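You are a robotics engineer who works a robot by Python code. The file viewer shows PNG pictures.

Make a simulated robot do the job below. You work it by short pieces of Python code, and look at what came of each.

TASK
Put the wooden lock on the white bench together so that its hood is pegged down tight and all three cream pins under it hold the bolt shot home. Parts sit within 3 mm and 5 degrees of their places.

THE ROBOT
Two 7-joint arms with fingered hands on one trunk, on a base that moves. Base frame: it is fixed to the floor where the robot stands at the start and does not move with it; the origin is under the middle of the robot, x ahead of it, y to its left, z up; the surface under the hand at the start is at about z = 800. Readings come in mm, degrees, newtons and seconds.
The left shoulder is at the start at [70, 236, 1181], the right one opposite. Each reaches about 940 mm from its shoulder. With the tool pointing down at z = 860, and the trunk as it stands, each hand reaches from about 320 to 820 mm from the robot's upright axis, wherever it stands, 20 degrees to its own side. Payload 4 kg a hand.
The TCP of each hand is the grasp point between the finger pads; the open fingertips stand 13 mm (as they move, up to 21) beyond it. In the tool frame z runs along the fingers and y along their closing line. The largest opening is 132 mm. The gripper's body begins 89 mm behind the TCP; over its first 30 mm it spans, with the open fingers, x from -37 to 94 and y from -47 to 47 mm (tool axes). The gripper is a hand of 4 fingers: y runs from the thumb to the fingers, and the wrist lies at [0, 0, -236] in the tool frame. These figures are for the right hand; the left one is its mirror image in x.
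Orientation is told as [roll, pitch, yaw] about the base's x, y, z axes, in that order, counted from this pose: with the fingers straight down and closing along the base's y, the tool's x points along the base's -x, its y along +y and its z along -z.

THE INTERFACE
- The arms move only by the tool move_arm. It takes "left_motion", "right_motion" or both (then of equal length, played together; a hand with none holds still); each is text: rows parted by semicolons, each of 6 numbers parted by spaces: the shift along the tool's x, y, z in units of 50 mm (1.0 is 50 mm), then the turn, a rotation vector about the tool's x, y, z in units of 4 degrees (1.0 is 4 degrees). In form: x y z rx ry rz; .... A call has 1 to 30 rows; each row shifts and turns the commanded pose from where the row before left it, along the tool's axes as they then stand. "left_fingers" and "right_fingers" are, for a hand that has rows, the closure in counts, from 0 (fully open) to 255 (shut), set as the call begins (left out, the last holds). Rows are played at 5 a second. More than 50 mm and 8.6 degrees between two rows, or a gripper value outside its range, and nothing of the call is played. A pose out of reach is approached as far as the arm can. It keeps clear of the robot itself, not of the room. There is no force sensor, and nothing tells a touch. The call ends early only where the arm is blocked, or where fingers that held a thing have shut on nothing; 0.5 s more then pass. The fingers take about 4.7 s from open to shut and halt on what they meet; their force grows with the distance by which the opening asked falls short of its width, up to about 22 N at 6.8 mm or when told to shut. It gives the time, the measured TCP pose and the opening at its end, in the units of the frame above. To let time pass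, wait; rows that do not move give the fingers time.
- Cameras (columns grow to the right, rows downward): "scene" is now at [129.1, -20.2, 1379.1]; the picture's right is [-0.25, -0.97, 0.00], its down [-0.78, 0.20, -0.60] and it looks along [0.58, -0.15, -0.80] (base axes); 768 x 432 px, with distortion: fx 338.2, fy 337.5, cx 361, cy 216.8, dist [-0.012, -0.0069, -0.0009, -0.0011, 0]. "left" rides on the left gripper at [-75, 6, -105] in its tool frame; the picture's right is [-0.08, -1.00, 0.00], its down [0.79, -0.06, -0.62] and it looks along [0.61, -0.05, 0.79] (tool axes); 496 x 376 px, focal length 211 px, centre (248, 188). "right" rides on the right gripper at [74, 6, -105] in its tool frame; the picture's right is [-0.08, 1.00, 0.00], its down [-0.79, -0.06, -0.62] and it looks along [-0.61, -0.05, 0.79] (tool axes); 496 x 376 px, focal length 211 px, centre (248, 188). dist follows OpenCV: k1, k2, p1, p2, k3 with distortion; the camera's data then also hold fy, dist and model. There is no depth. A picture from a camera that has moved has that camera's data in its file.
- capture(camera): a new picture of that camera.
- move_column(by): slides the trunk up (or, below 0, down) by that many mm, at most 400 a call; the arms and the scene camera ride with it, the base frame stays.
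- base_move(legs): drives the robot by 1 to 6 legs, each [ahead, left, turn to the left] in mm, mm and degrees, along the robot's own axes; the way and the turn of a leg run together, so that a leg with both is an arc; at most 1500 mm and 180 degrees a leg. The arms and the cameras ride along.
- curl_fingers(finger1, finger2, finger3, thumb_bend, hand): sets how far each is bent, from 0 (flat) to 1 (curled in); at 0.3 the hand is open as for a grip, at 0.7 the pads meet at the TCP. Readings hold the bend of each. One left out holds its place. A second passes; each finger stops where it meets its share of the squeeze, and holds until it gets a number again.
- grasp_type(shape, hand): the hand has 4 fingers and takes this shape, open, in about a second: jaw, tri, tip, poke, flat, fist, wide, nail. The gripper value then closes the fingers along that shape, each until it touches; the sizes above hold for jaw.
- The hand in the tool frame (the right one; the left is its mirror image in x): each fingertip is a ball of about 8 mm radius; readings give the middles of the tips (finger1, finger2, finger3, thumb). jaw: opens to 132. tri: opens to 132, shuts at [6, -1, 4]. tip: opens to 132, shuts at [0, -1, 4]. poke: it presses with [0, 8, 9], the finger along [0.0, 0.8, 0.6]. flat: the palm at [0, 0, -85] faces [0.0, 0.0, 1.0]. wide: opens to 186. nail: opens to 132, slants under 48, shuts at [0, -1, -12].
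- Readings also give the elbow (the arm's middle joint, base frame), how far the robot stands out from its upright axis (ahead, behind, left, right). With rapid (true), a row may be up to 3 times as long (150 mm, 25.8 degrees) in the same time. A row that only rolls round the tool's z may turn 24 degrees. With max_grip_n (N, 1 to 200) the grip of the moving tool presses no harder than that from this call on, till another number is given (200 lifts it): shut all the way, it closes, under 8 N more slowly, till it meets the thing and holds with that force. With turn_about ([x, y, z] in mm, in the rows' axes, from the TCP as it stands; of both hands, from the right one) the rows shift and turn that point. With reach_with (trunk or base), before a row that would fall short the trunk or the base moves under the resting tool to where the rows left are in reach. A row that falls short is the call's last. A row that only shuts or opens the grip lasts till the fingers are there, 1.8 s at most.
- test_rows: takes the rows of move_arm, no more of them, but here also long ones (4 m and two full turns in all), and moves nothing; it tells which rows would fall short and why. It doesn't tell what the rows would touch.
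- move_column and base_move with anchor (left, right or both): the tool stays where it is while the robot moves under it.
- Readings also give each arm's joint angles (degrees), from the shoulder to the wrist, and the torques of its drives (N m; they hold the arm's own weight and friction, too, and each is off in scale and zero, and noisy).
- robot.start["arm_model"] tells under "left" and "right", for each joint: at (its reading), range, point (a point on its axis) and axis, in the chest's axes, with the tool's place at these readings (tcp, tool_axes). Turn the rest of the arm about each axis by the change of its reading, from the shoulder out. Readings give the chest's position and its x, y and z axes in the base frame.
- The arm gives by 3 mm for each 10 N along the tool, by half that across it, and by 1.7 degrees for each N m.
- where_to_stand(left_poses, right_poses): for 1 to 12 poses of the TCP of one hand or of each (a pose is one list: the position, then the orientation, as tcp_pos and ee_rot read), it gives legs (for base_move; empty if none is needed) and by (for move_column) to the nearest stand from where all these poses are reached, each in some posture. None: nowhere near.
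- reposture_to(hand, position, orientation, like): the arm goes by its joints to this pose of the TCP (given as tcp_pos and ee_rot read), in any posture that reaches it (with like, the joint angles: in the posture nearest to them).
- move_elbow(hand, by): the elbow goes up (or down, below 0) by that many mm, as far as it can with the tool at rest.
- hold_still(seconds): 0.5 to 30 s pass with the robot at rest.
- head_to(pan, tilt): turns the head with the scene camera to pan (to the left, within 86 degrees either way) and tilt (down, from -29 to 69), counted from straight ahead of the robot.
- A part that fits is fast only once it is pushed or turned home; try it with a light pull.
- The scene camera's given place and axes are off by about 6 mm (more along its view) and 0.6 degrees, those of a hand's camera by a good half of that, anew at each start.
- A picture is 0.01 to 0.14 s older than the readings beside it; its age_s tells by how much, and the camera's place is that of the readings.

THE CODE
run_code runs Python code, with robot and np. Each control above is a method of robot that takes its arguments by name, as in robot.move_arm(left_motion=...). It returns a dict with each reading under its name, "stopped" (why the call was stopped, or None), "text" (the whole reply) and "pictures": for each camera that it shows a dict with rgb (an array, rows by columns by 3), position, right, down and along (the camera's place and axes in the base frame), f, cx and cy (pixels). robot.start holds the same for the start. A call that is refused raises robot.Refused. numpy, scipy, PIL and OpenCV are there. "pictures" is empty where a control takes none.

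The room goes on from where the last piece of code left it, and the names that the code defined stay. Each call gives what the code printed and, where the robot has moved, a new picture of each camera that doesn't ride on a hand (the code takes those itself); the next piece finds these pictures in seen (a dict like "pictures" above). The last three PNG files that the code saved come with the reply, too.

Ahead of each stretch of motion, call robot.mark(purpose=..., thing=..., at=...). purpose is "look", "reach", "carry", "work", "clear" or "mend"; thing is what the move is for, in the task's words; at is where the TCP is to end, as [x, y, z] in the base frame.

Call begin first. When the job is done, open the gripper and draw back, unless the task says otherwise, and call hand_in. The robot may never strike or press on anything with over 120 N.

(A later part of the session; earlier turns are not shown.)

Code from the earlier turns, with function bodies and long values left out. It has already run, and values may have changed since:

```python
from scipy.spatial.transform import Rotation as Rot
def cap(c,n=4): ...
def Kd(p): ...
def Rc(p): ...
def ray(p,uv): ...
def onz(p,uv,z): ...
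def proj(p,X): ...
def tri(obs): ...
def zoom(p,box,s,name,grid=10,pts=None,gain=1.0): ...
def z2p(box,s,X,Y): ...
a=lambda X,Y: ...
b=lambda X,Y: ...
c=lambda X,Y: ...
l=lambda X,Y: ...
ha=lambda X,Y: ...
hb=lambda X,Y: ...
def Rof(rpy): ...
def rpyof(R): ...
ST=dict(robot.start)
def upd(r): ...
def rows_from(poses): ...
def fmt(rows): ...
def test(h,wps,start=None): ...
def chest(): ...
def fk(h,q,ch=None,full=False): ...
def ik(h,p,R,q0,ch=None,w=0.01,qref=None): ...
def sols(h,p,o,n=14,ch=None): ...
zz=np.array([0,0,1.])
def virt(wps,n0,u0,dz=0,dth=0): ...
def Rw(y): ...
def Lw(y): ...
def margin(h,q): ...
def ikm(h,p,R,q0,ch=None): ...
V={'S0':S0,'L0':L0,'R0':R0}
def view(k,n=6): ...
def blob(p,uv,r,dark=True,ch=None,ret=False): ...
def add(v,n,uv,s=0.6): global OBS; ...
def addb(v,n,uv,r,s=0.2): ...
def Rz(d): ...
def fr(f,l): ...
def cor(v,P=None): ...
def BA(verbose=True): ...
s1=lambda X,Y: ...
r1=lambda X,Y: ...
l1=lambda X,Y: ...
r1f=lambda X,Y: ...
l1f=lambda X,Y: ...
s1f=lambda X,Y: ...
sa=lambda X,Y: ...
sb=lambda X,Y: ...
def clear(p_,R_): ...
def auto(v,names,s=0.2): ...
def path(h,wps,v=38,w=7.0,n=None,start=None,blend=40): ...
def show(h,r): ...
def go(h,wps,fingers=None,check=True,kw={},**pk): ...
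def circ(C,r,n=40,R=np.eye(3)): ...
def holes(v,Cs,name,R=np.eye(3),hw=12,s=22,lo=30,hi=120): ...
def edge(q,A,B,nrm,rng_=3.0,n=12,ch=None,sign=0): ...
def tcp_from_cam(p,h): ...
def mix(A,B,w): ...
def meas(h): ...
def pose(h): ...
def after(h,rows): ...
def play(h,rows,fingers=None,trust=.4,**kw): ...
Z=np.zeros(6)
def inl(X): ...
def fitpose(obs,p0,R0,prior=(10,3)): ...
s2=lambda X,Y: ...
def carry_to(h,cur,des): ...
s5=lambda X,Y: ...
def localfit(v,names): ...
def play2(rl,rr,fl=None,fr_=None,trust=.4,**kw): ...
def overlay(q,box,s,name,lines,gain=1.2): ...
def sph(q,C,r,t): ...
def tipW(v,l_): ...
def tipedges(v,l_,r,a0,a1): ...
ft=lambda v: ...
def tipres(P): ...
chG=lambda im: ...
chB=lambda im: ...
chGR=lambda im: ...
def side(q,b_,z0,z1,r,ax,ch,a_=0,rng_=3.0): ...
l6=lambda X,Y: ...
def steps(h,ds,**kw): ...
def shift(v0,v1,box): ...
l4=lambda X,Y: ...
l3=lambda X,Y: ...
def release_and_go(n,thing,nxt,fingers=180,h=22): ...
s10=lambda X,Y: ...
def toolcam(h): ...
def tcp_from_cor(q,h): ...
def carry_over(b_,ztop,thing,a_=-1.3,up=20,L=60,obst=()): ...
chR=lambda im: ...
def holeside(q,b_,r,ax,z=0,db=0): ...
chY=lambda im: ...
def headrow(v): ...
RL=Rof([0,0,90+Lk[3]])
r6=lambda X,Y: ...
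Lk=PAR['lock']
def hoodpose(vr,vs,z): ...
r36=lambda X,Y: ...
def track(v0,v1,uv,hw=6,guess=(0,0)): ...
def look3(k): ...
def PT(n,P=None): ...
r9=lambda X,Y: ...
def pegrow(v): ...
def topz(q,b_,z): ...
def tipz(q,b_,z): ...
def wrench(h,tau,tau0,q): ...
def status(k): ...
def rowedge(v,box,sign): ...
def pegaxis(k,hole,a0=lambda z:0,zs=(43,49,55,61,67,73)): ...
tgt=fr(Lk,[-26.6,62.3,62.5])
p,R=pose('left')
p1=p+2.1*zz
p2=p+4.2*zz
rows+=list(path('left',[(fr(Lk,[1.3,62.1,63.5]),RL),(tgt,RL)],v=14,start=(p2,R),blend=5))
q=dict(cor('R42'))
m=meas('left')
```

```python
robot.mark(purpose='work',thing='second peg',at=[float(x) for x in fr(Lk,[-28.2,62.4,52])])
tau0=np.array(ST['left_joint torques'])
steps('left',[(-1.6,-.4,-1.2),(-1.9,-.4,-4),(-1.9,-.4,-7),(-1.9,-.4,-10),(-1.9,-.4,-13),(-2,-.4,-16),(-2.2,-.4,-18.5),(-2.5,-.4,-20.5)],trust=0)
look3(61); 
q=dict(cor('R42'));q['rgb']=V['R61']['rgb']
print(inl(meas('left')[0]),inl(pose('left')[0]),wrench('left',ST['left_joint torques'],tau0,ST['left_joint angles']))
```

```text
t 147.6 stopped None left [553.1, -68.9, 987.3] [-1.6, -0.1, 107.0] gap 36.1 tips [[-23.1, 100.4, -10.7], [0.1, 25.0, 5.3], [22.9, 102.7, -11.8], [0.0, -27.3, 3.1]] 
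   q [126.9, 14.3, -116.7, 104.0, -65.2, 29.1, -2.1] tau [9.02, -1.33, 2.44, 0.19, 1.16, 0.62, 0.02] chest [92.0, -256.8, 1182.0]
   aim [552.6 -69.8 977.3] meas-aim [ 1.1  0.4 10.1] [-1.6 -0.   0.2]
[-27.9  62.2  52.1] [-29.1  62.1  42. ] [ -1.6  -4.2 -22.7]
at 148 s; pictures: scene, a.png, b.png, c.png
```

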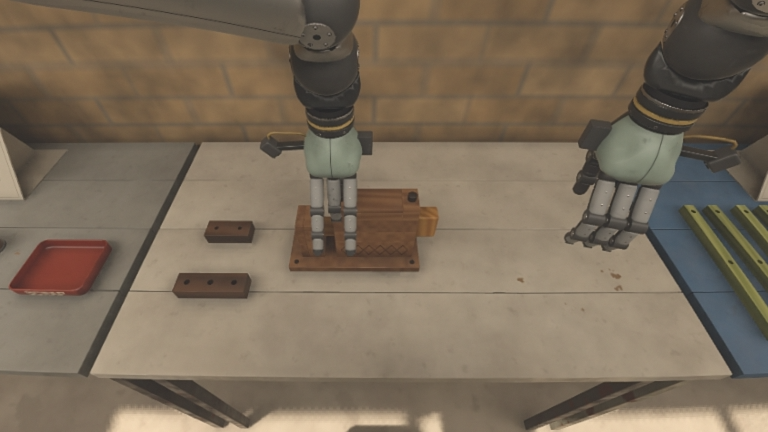

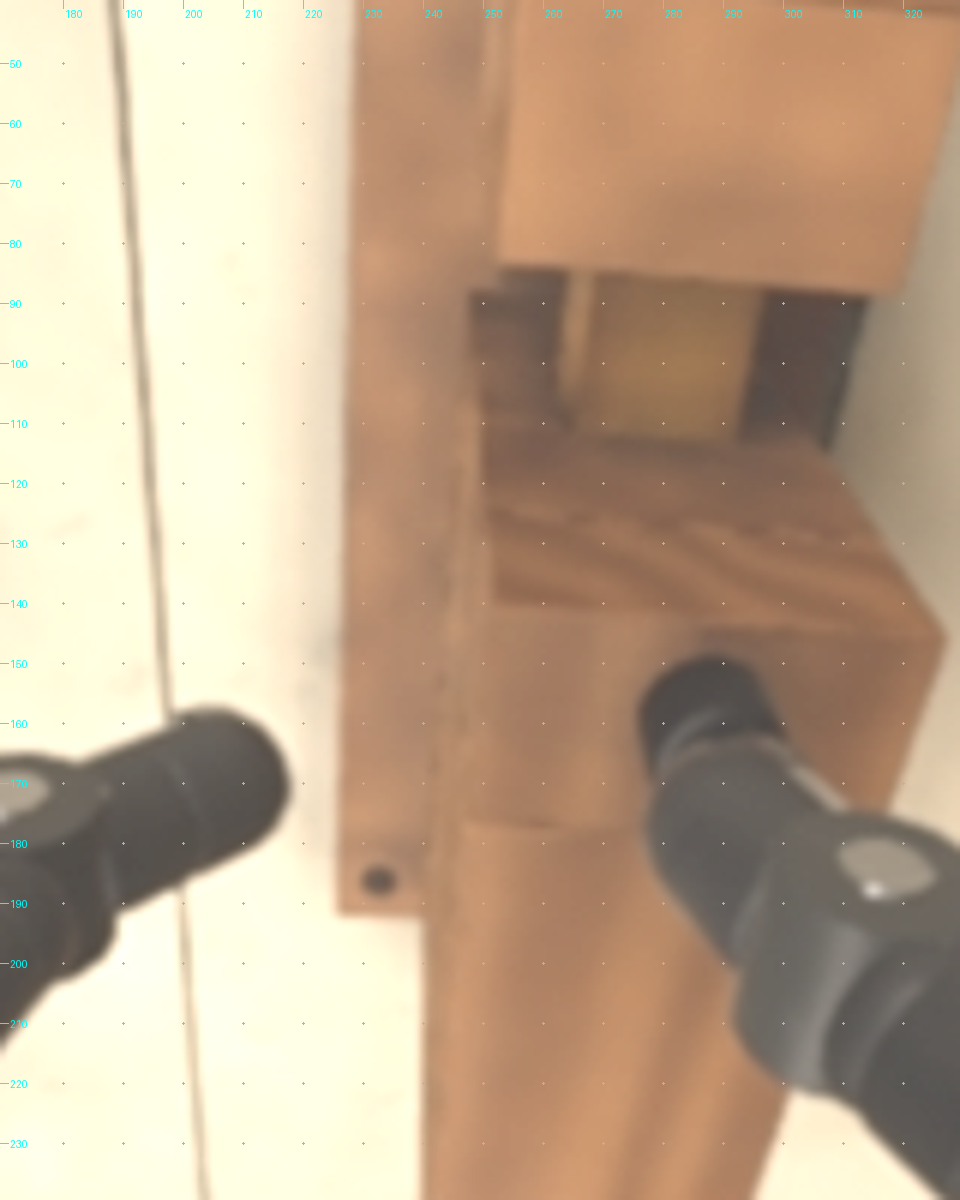

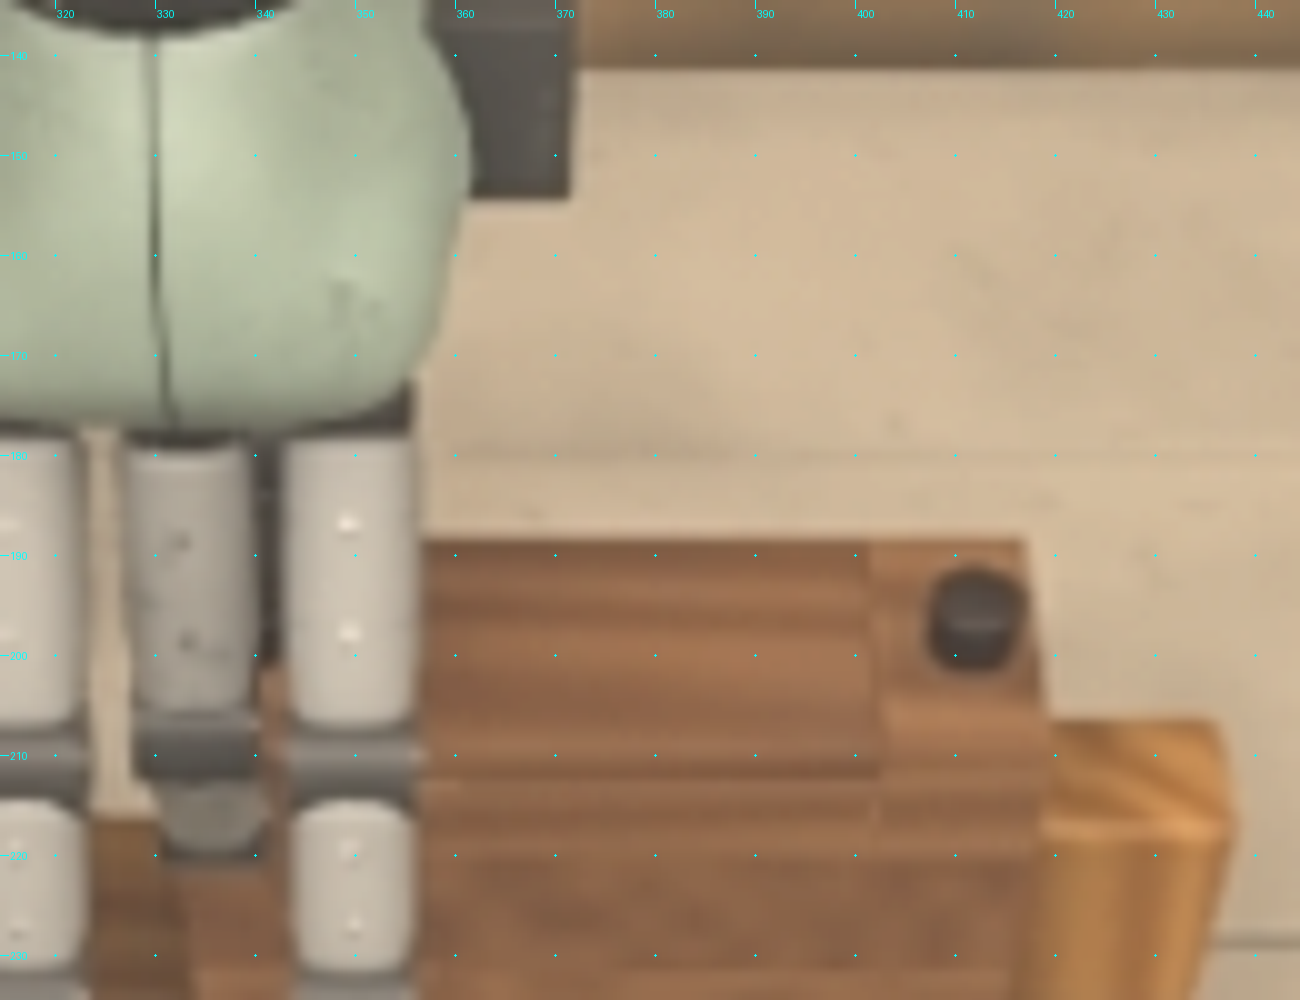

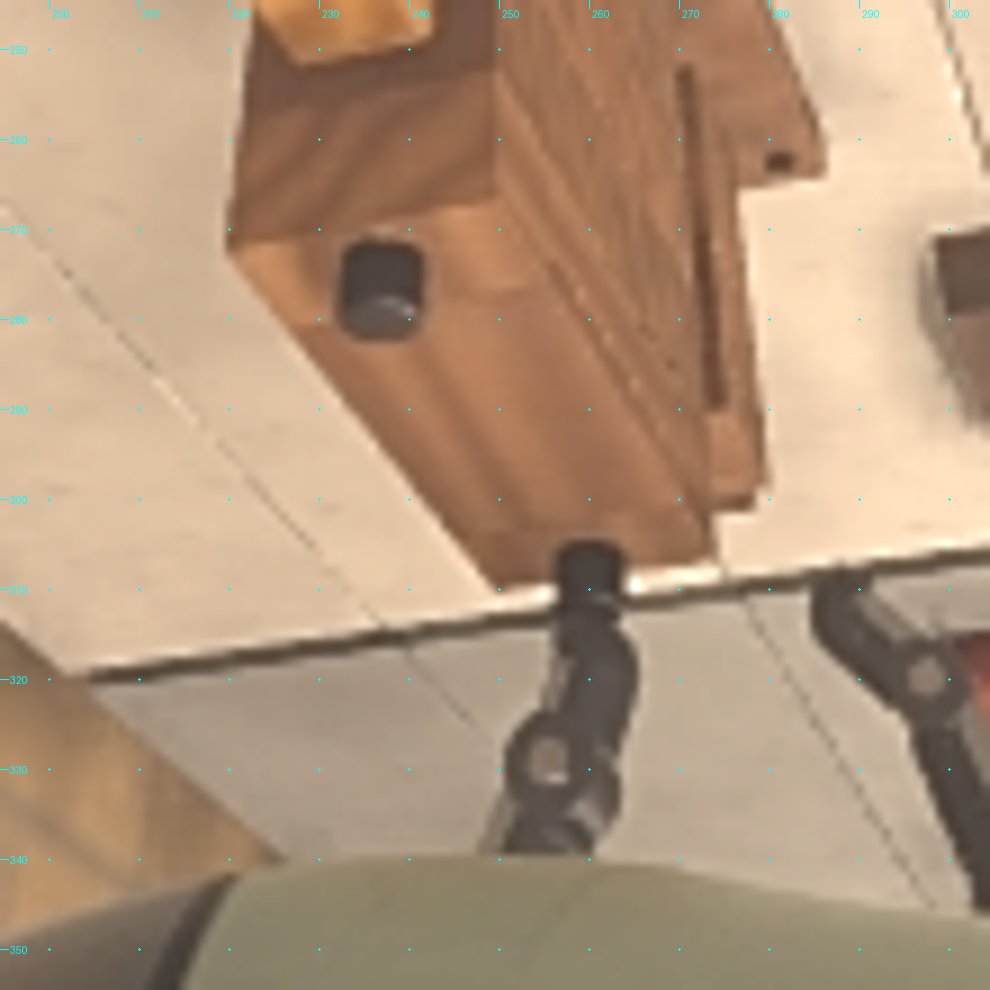

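```python
tgt=fr(Lk,[0.4,0,19])
robot.mark(purpose='reach',thing='hood (for a light test pull)',at=[float(x) for x in tgt])
steps('left',[(.4,0,4),(1,0,10),(1.5,-1,16)],trust=0)
p,R=pose('left')
rows=path('left',[(fr(Lk,[0.4,0,54]),RL),(tgt,RL)],v=11,blend=10)
print(len(rows))
print(robot.test_rows(left_motion=fmt(rows))['text'][:100])
play('left',rows,fingers=115,trust=.3)
l_=view('L62',10);s_=view('S62',12);r_=view('R62',10)
zoom(l_,(150,40,350,240),5,'a.png',gain=1.5);zoom(s_,(315,160,445,260),10,'b.png',gain=1.4);zoom(r_,(195,235,305,345),9,'c.png',gain=1.4)
print(inl(meas('left')[0]),inl(pose('left')[0]))
```

```text
t 148.7 stopped None left [553.4, -70.2, 994.0] [-0.1, -0.1, 106.8] gap 35.6 tips [[-23.1, 100.4, -10.7], [0.1, 25.0, 5.3], [22.9, 102.7, -11.8], [0.1, -28.6, 3.7]] 
   q [127.4, 14.1, -116.4, 102.9, -66.1, 31.4, -3.3] tau [20.76, 1.42, 6.38, -3.65, -0.05, 0.07, 0.01] chest [94.1, -256.5, 1179.8]
   aim [554.4 -70.3 993.3] meas-aim [-0.4 -0.1 -0.2] [-0.1 -0.1  0. ]
12
every row is in reach
left fingertips at the last pose, as now bent (base frame): [[495.0, -128.0, 9
t 151.4 stopped None left [598.4, -119.9, 954.4] [0.0, -0.1, 106.7] gap 72.4 tips [[-23.1, 100.4, -10.7], [-0.2, 44.5, 5.1], [22.9, 102.7, -11.8], [0.6, -45.9, 4.7]] 
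   q [121.5, 3.0, -118.2, 90.6, -63.3, 30.9, -3.2] tau [22.19, 3.08, 6.05, -3.59, 0.08, -0.04, 0.08] chest [94.5, -256.6, 1179.4]
   aim [ 598.7 -120.8  954.3] meas-aim [-0.4  0.5 -0.2] [-0.1 -0.1  0. ]
[ 0.1  0.6 18.8] [ 0.3  0.2 19. ]
at 151 s; pictures: scene, a.png, b.png, c.png
```

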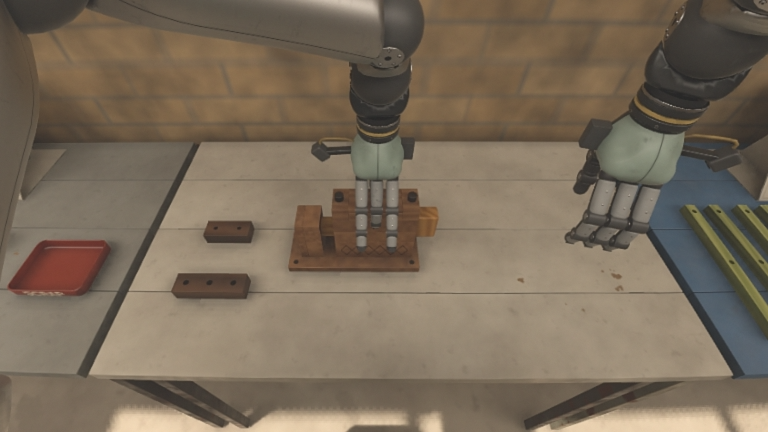

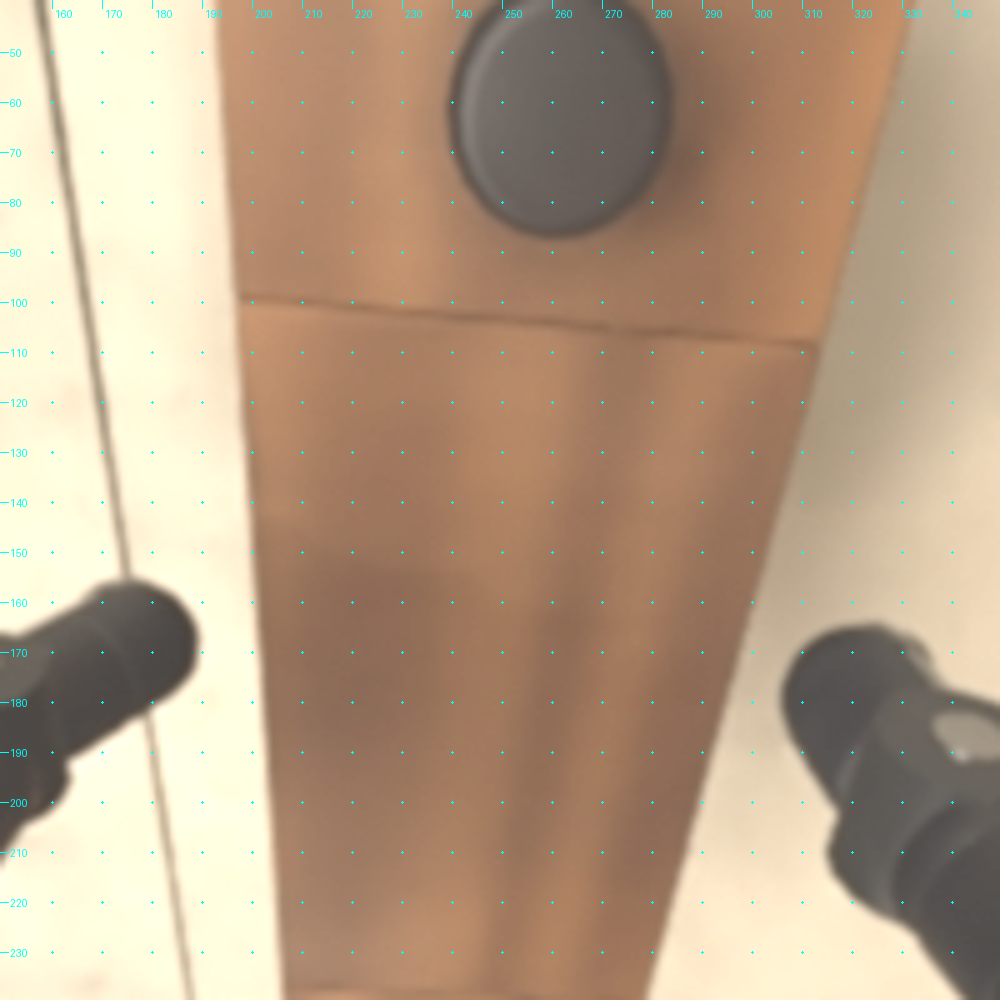

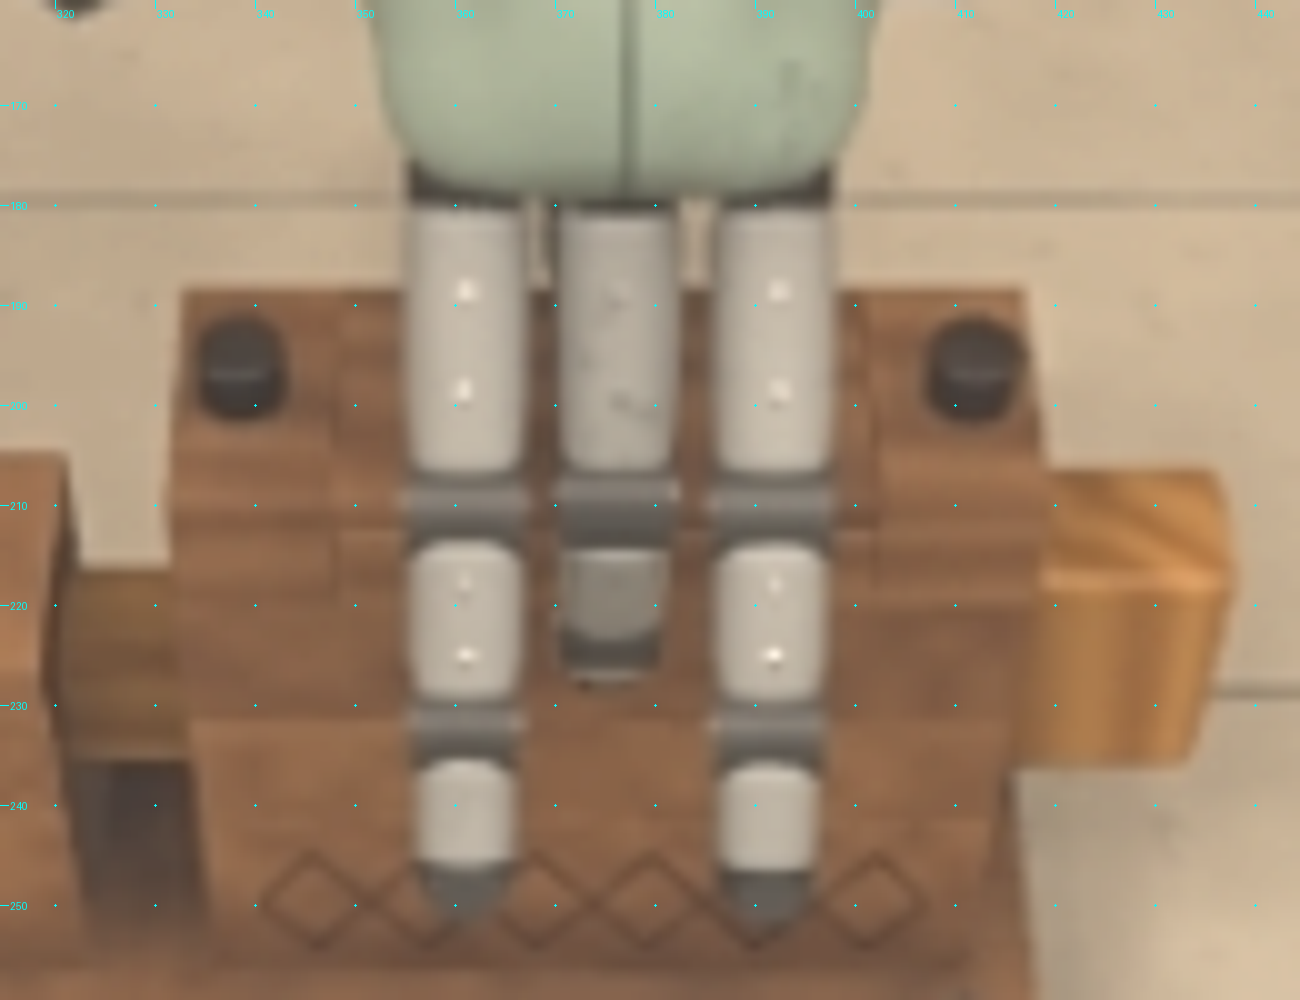

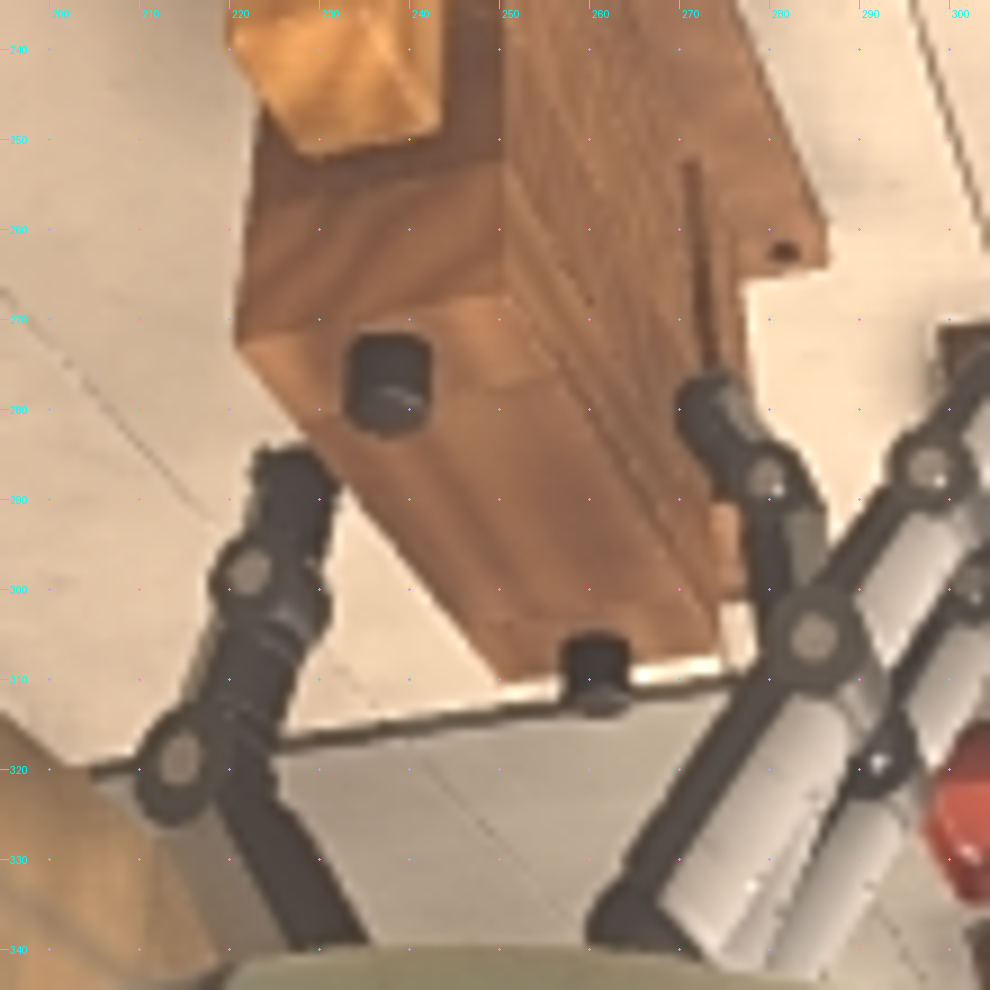

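```python
robot.mark(purpose='work',thing='hood (light test pull)',at=[float(x) for x in fr(Lk,[0.3,0.2,19.5])])
play('left',[Z],fingers=255,trust=0,max_grip_n=10)
m0=inl(meas('left')[0]);tau0=np.array(ST['left_joint torques'])
l0=view('L63',10);s0=view('S63',12);r0=view('R63',10)
steps('left',[(0,0,1),(0,0,2)],trust=0)
l_=view('L64',10);s_=view('S64',12);r_=view('R64',10)
zoom(l_,(150,40,350,240),5,'a.png',gain=1.5);zoom(s_,(315,160,445,260),10,'b.png',gain=1.4);zoom(r_,(195,235,305,345),9,'c.png',gain=1.4)
print(m0,inl(meas('left')[0]),inl(pose('left')[0]),wrench('left',ST['left_joint torques'],tau0,ST['left_joint angles']))
import cv2
def shift(A,B,box):
    x0,y0,x1,y1=box
    a=np.float32(V[A]['rgb']).mean(2)[y0:y1,x0:x1];b=np.float32(V[B]['rgb']).mean(2)[y0:y1,x0:x1]
    W=np.eye(2,3,dtype=np.float32)
    _,W=cv2.findTransformECC(a,b,W,cv2.MOTION_TRANSLATION,(3,100,1e-6),None,1)
    return np.round(W[:,2].astype(float),2).tolist()
for B in ('S63','S64'):
    print(B,'pegL',shift('S62',B,(326,184,350,206)),'pegR',shift('S62',B,(402,184,424,205)),'keeper/base',shift('S62',B,(284,200,330,275)),'base R',shift('S62',B,(402,240,428,275)))
```

```text
t 153.3 stopped None left [598.2, -119.9, 954.2] [0.0, -0.1, 106.7] gap 46.5 tips [[-22.6, 91.0, -1.2], [-0.5, 30.4, 5.1], [22.4, 92.9, -3.8], [0.1, -32.7, 4.3]] 
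   q [121.5, 3.0, -118.2, 90.6, -63.3, 30.9, -3.2] tau [23.01, 2.66, 6.28, -4.23, -0.02, 0.03, 0.0] chest [94.5, -256.6, 1179.4]
   aim [ 598.6 -120.7  954.2] meas-aim [-0.5  0.4 -0.3] [-0.  -0.1  0. ]
t 154.0 stopped None left [598.0, -120.3, 954.5] [-0.1, -0.2, 106.8] gap 46.0 tips [[-22.6, 81.6, 2.8], [-0.5, 30.4, 5.1], [22.3, 84.2, 1.6], [0.1, -32.7, 4.3]] 
   q [121.6, 3.0, -118.2, 90.5, -63.4, 31.1, -3.3] tau [24.72, 3.31, 7.27, -4.82, -0.09, -0.07, 0.05] chest [95.7, -257.5, 1179.9]
   aim [ 598.6 -120.7  956.2] meas-aim [-1.  -0.3 -2.4] [ 0.  -0.1  0. ]
[-0.1  0.7 18.7] [-0.7  0.2 18.6] [ 0.3  0.2 21. ] [0.3 0.2 3.9]
S63 pegL [-0.03, -0.01] pegR [-0.03, -0.02] keeper/base [-0.02, -0.04] base R [-0.04, 0.01]
S64 pegL [0.0, 0.02] pegR [-0.02, -0.0] keeper/base [-0.03, 0.02] base R [-0.03, 0.03]
at 154 s; pictures: scene, a.png, b.png, c.png
```

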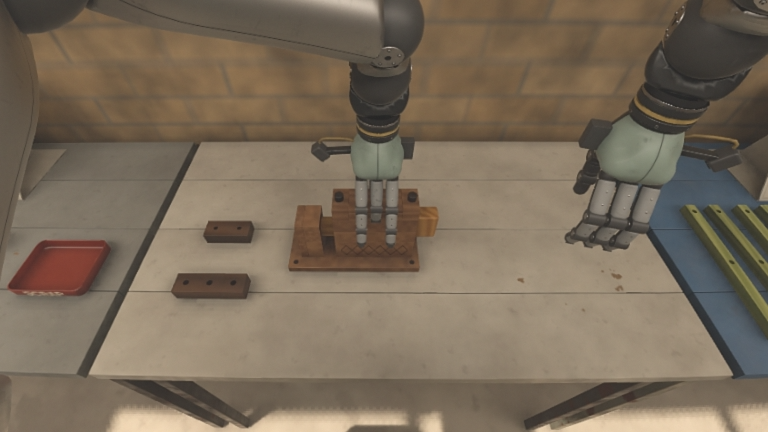

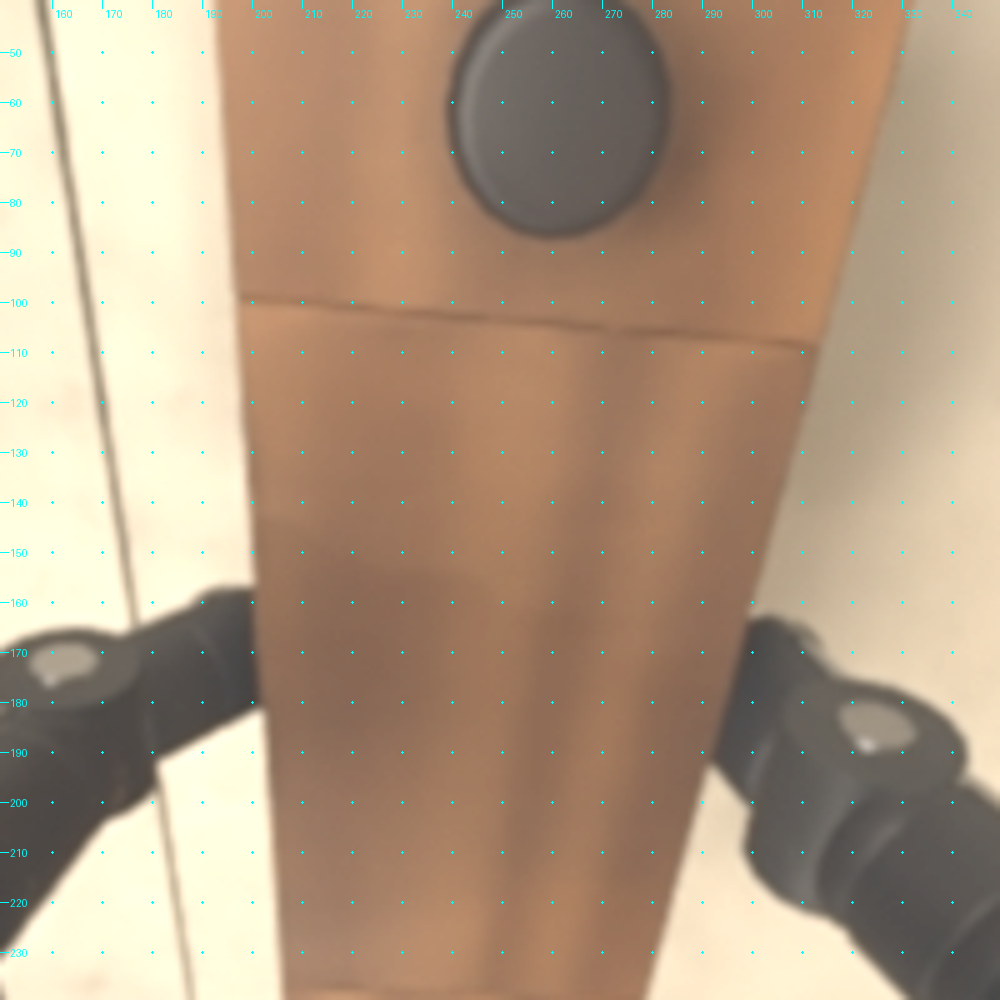

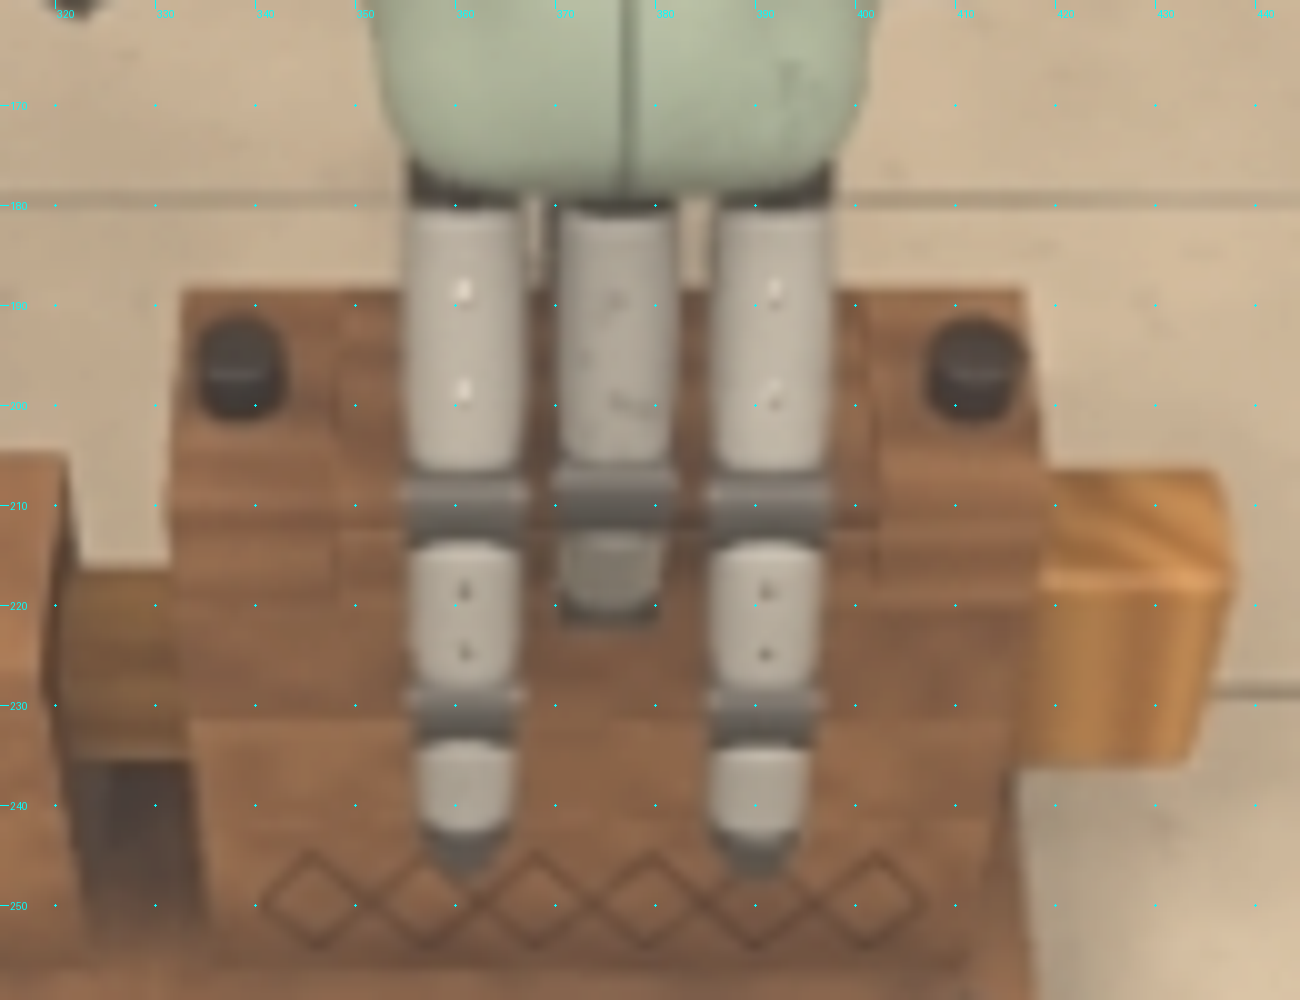

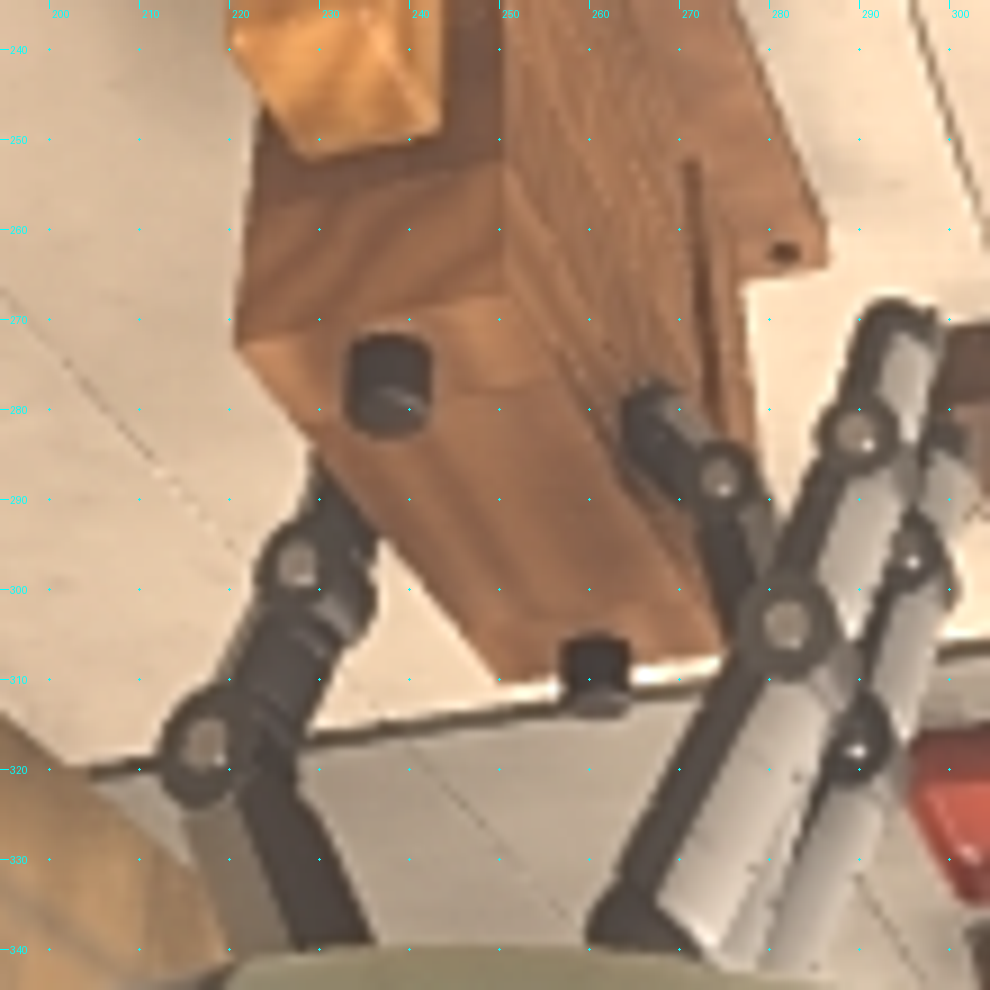

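```python
tgt=fr(Lk,[-60,190,135])
robot.mark(purpose='clear',thing='wooden lock',at=[float(x) for x in tgt])
p,R=pose('left');p1=p-2*zz
Rend=Rot.from_euler('z',-15,degrees=True).as_matrix()@RL
rows=list(rows_from([(p,R),(p1,R)]))+[Z]*4
rows+=list(path('left',[(fr(Lk,[0.3,0.2,95]),RL),(tgt,RL)],v=34,start=(p1,R),blend=35))
t=robot.test_rows(left_motion=fmt(rows))['text'];print(len(rows),t[:300])
assert 'every row is in reach' in t
play('left',rows,fingers=90,trust=.4)
print(ST['left_elbow'],inl(np.array(ST['left_elbow'])))
l_=view('L65',10);s_=view('S65',12);r_=view('R65',10)
zoom(l_,(200,170,380,330),6,'a.png',gain=1.3);zoom(s_,(280,170,450,280),8,'b.png',gain=1.4);zoom(r_,(195,205,305,325),9,'c.png',gain=1.4)
q=dict(cor('R42'));q['rgb']=V['R65']['rgb']
print('peg tops',topz(q,62.9,38),topz(q,-62.9,38))
print('pegL',shift('S62','S65',(326,184,350,206)),'pegR',shift('S62','S65',(402,184,424,205)),'base R',shift('S62','S65',(402,240,428,275)),'knob',shift('S62','S65',(414,202,444,240)))
```

```text
16 every row is in reach
left fingertips at the last pose, as now bent (base frame): [[402.0, 43.0, 1068.0], [456.0, 35.0, 1065.0], [412.0, -2.0, 1069.0], [517.0, 53.0, 1066.0]]
t 158.3 stopped None left [485.4, 44.5, 1070.8] [0.2, -0.1, 106.7] gap 85.9 tips [[-23.5, 101.1, -11.4], [0.3, 50.2, 6.1], [22.2, 103.5, -12.3], [0.0, -52.1, 3.8]] 
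   q [141.0, 32.9, -119.8, 113.4, -74.4, 38.3, -15.8] tau [16.6, -2.46, 6.36, -4.01, 0.14, -0.04, 0.07] chest [95.3, -256.0, 1180.7]
   aim [ 486.2   43.8 1070.3] meas-aim [ 0.4  0.1 -0.5] [ 0.2 -0.1 -0. ]
[239.1, 208.7, 1409.0] [-249.3  419.   473.7]
peg tops 38.04 37.78
pegL [0.41, -0.1] pegR [0.43, 0.12] base R [0.16, 0.01] knob [0.33, 0.03]
at 158 s; pictures: scene, a.png, b.png, c.png
```

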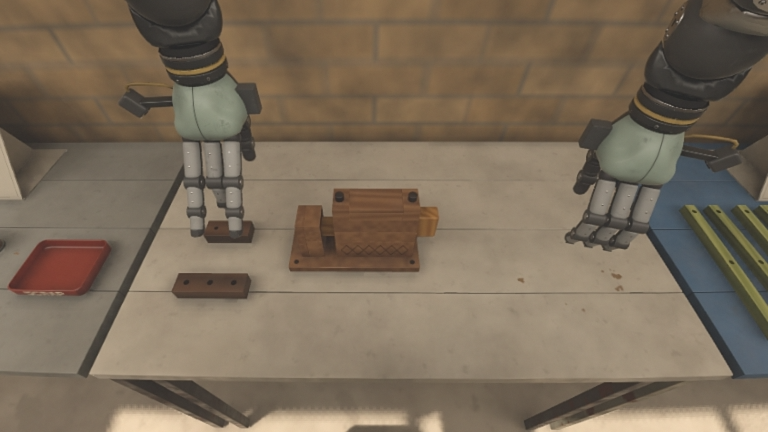

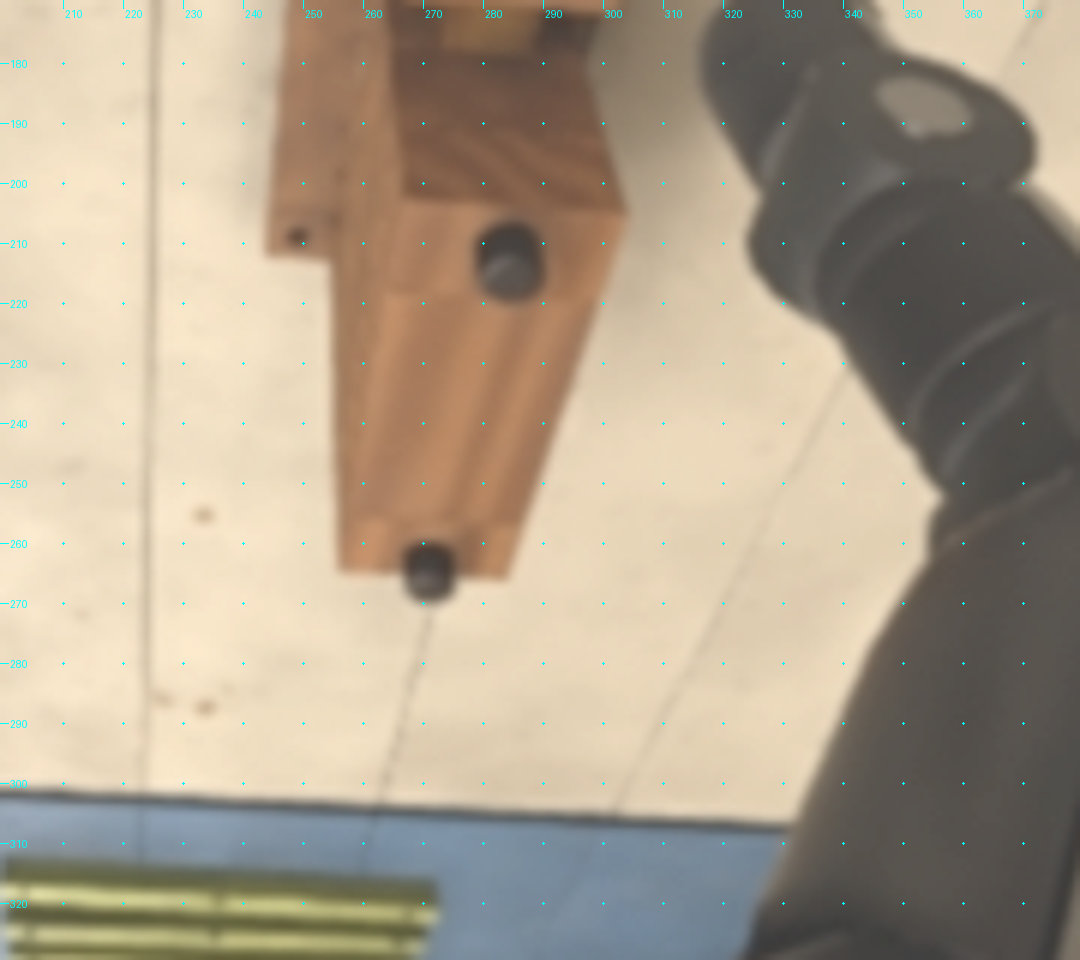

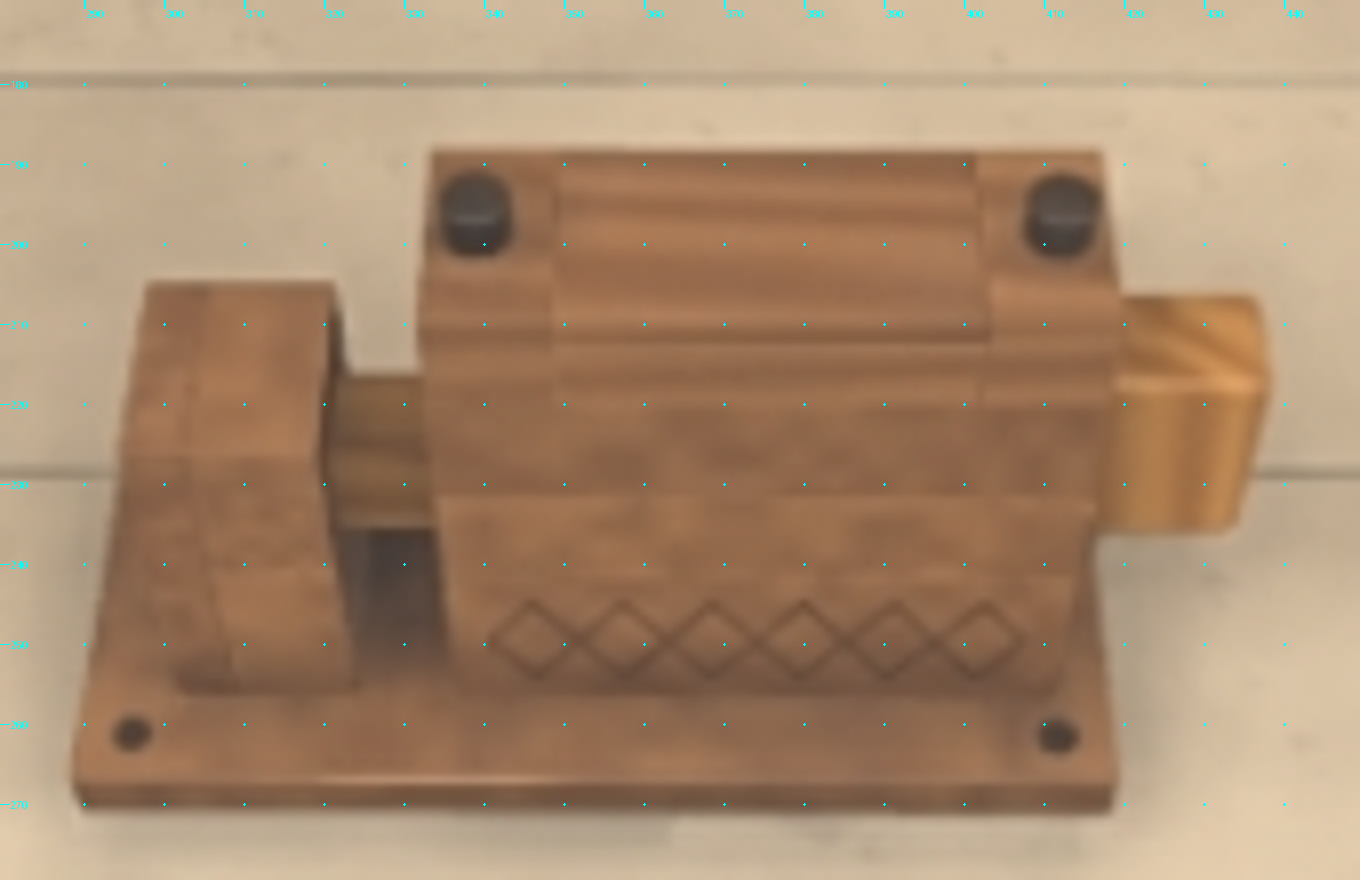

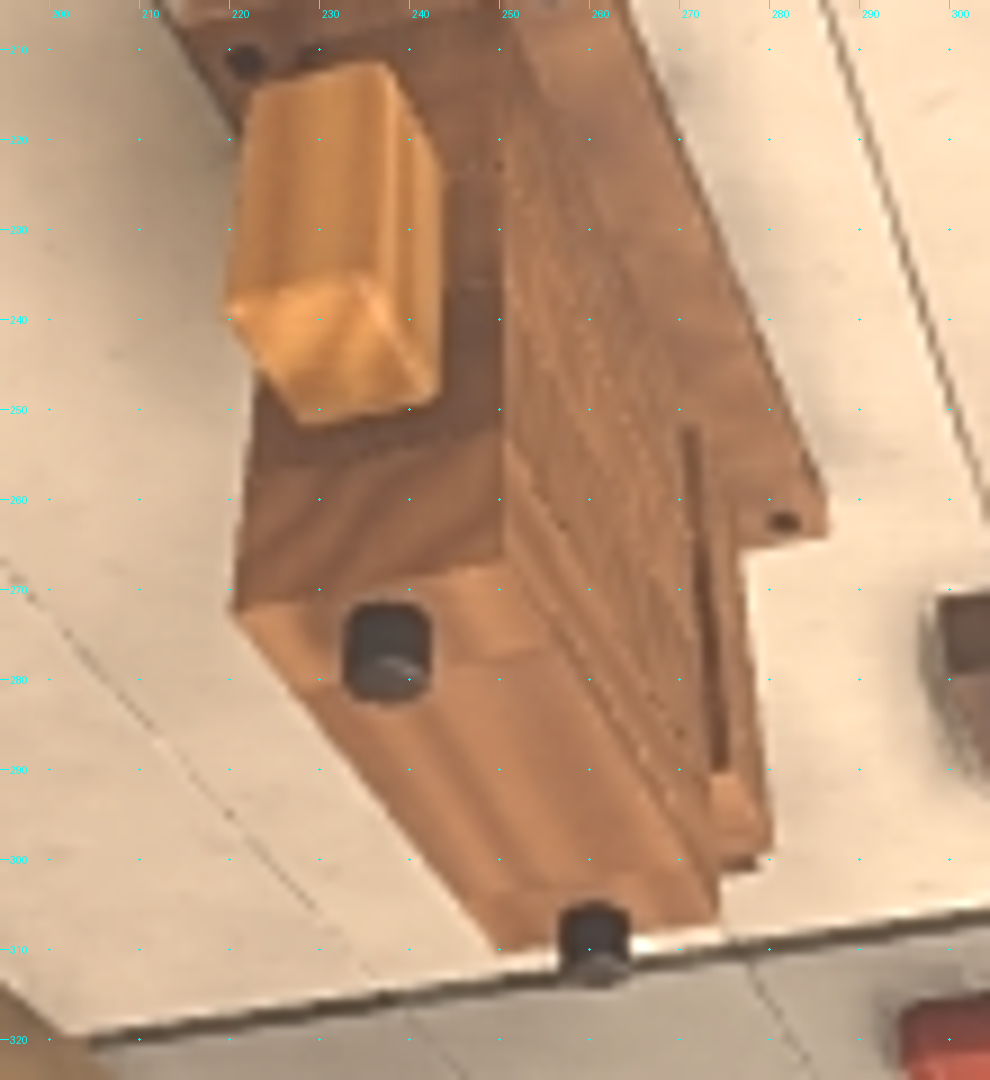

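Request:
hand_in()

```text
Handed in.
```

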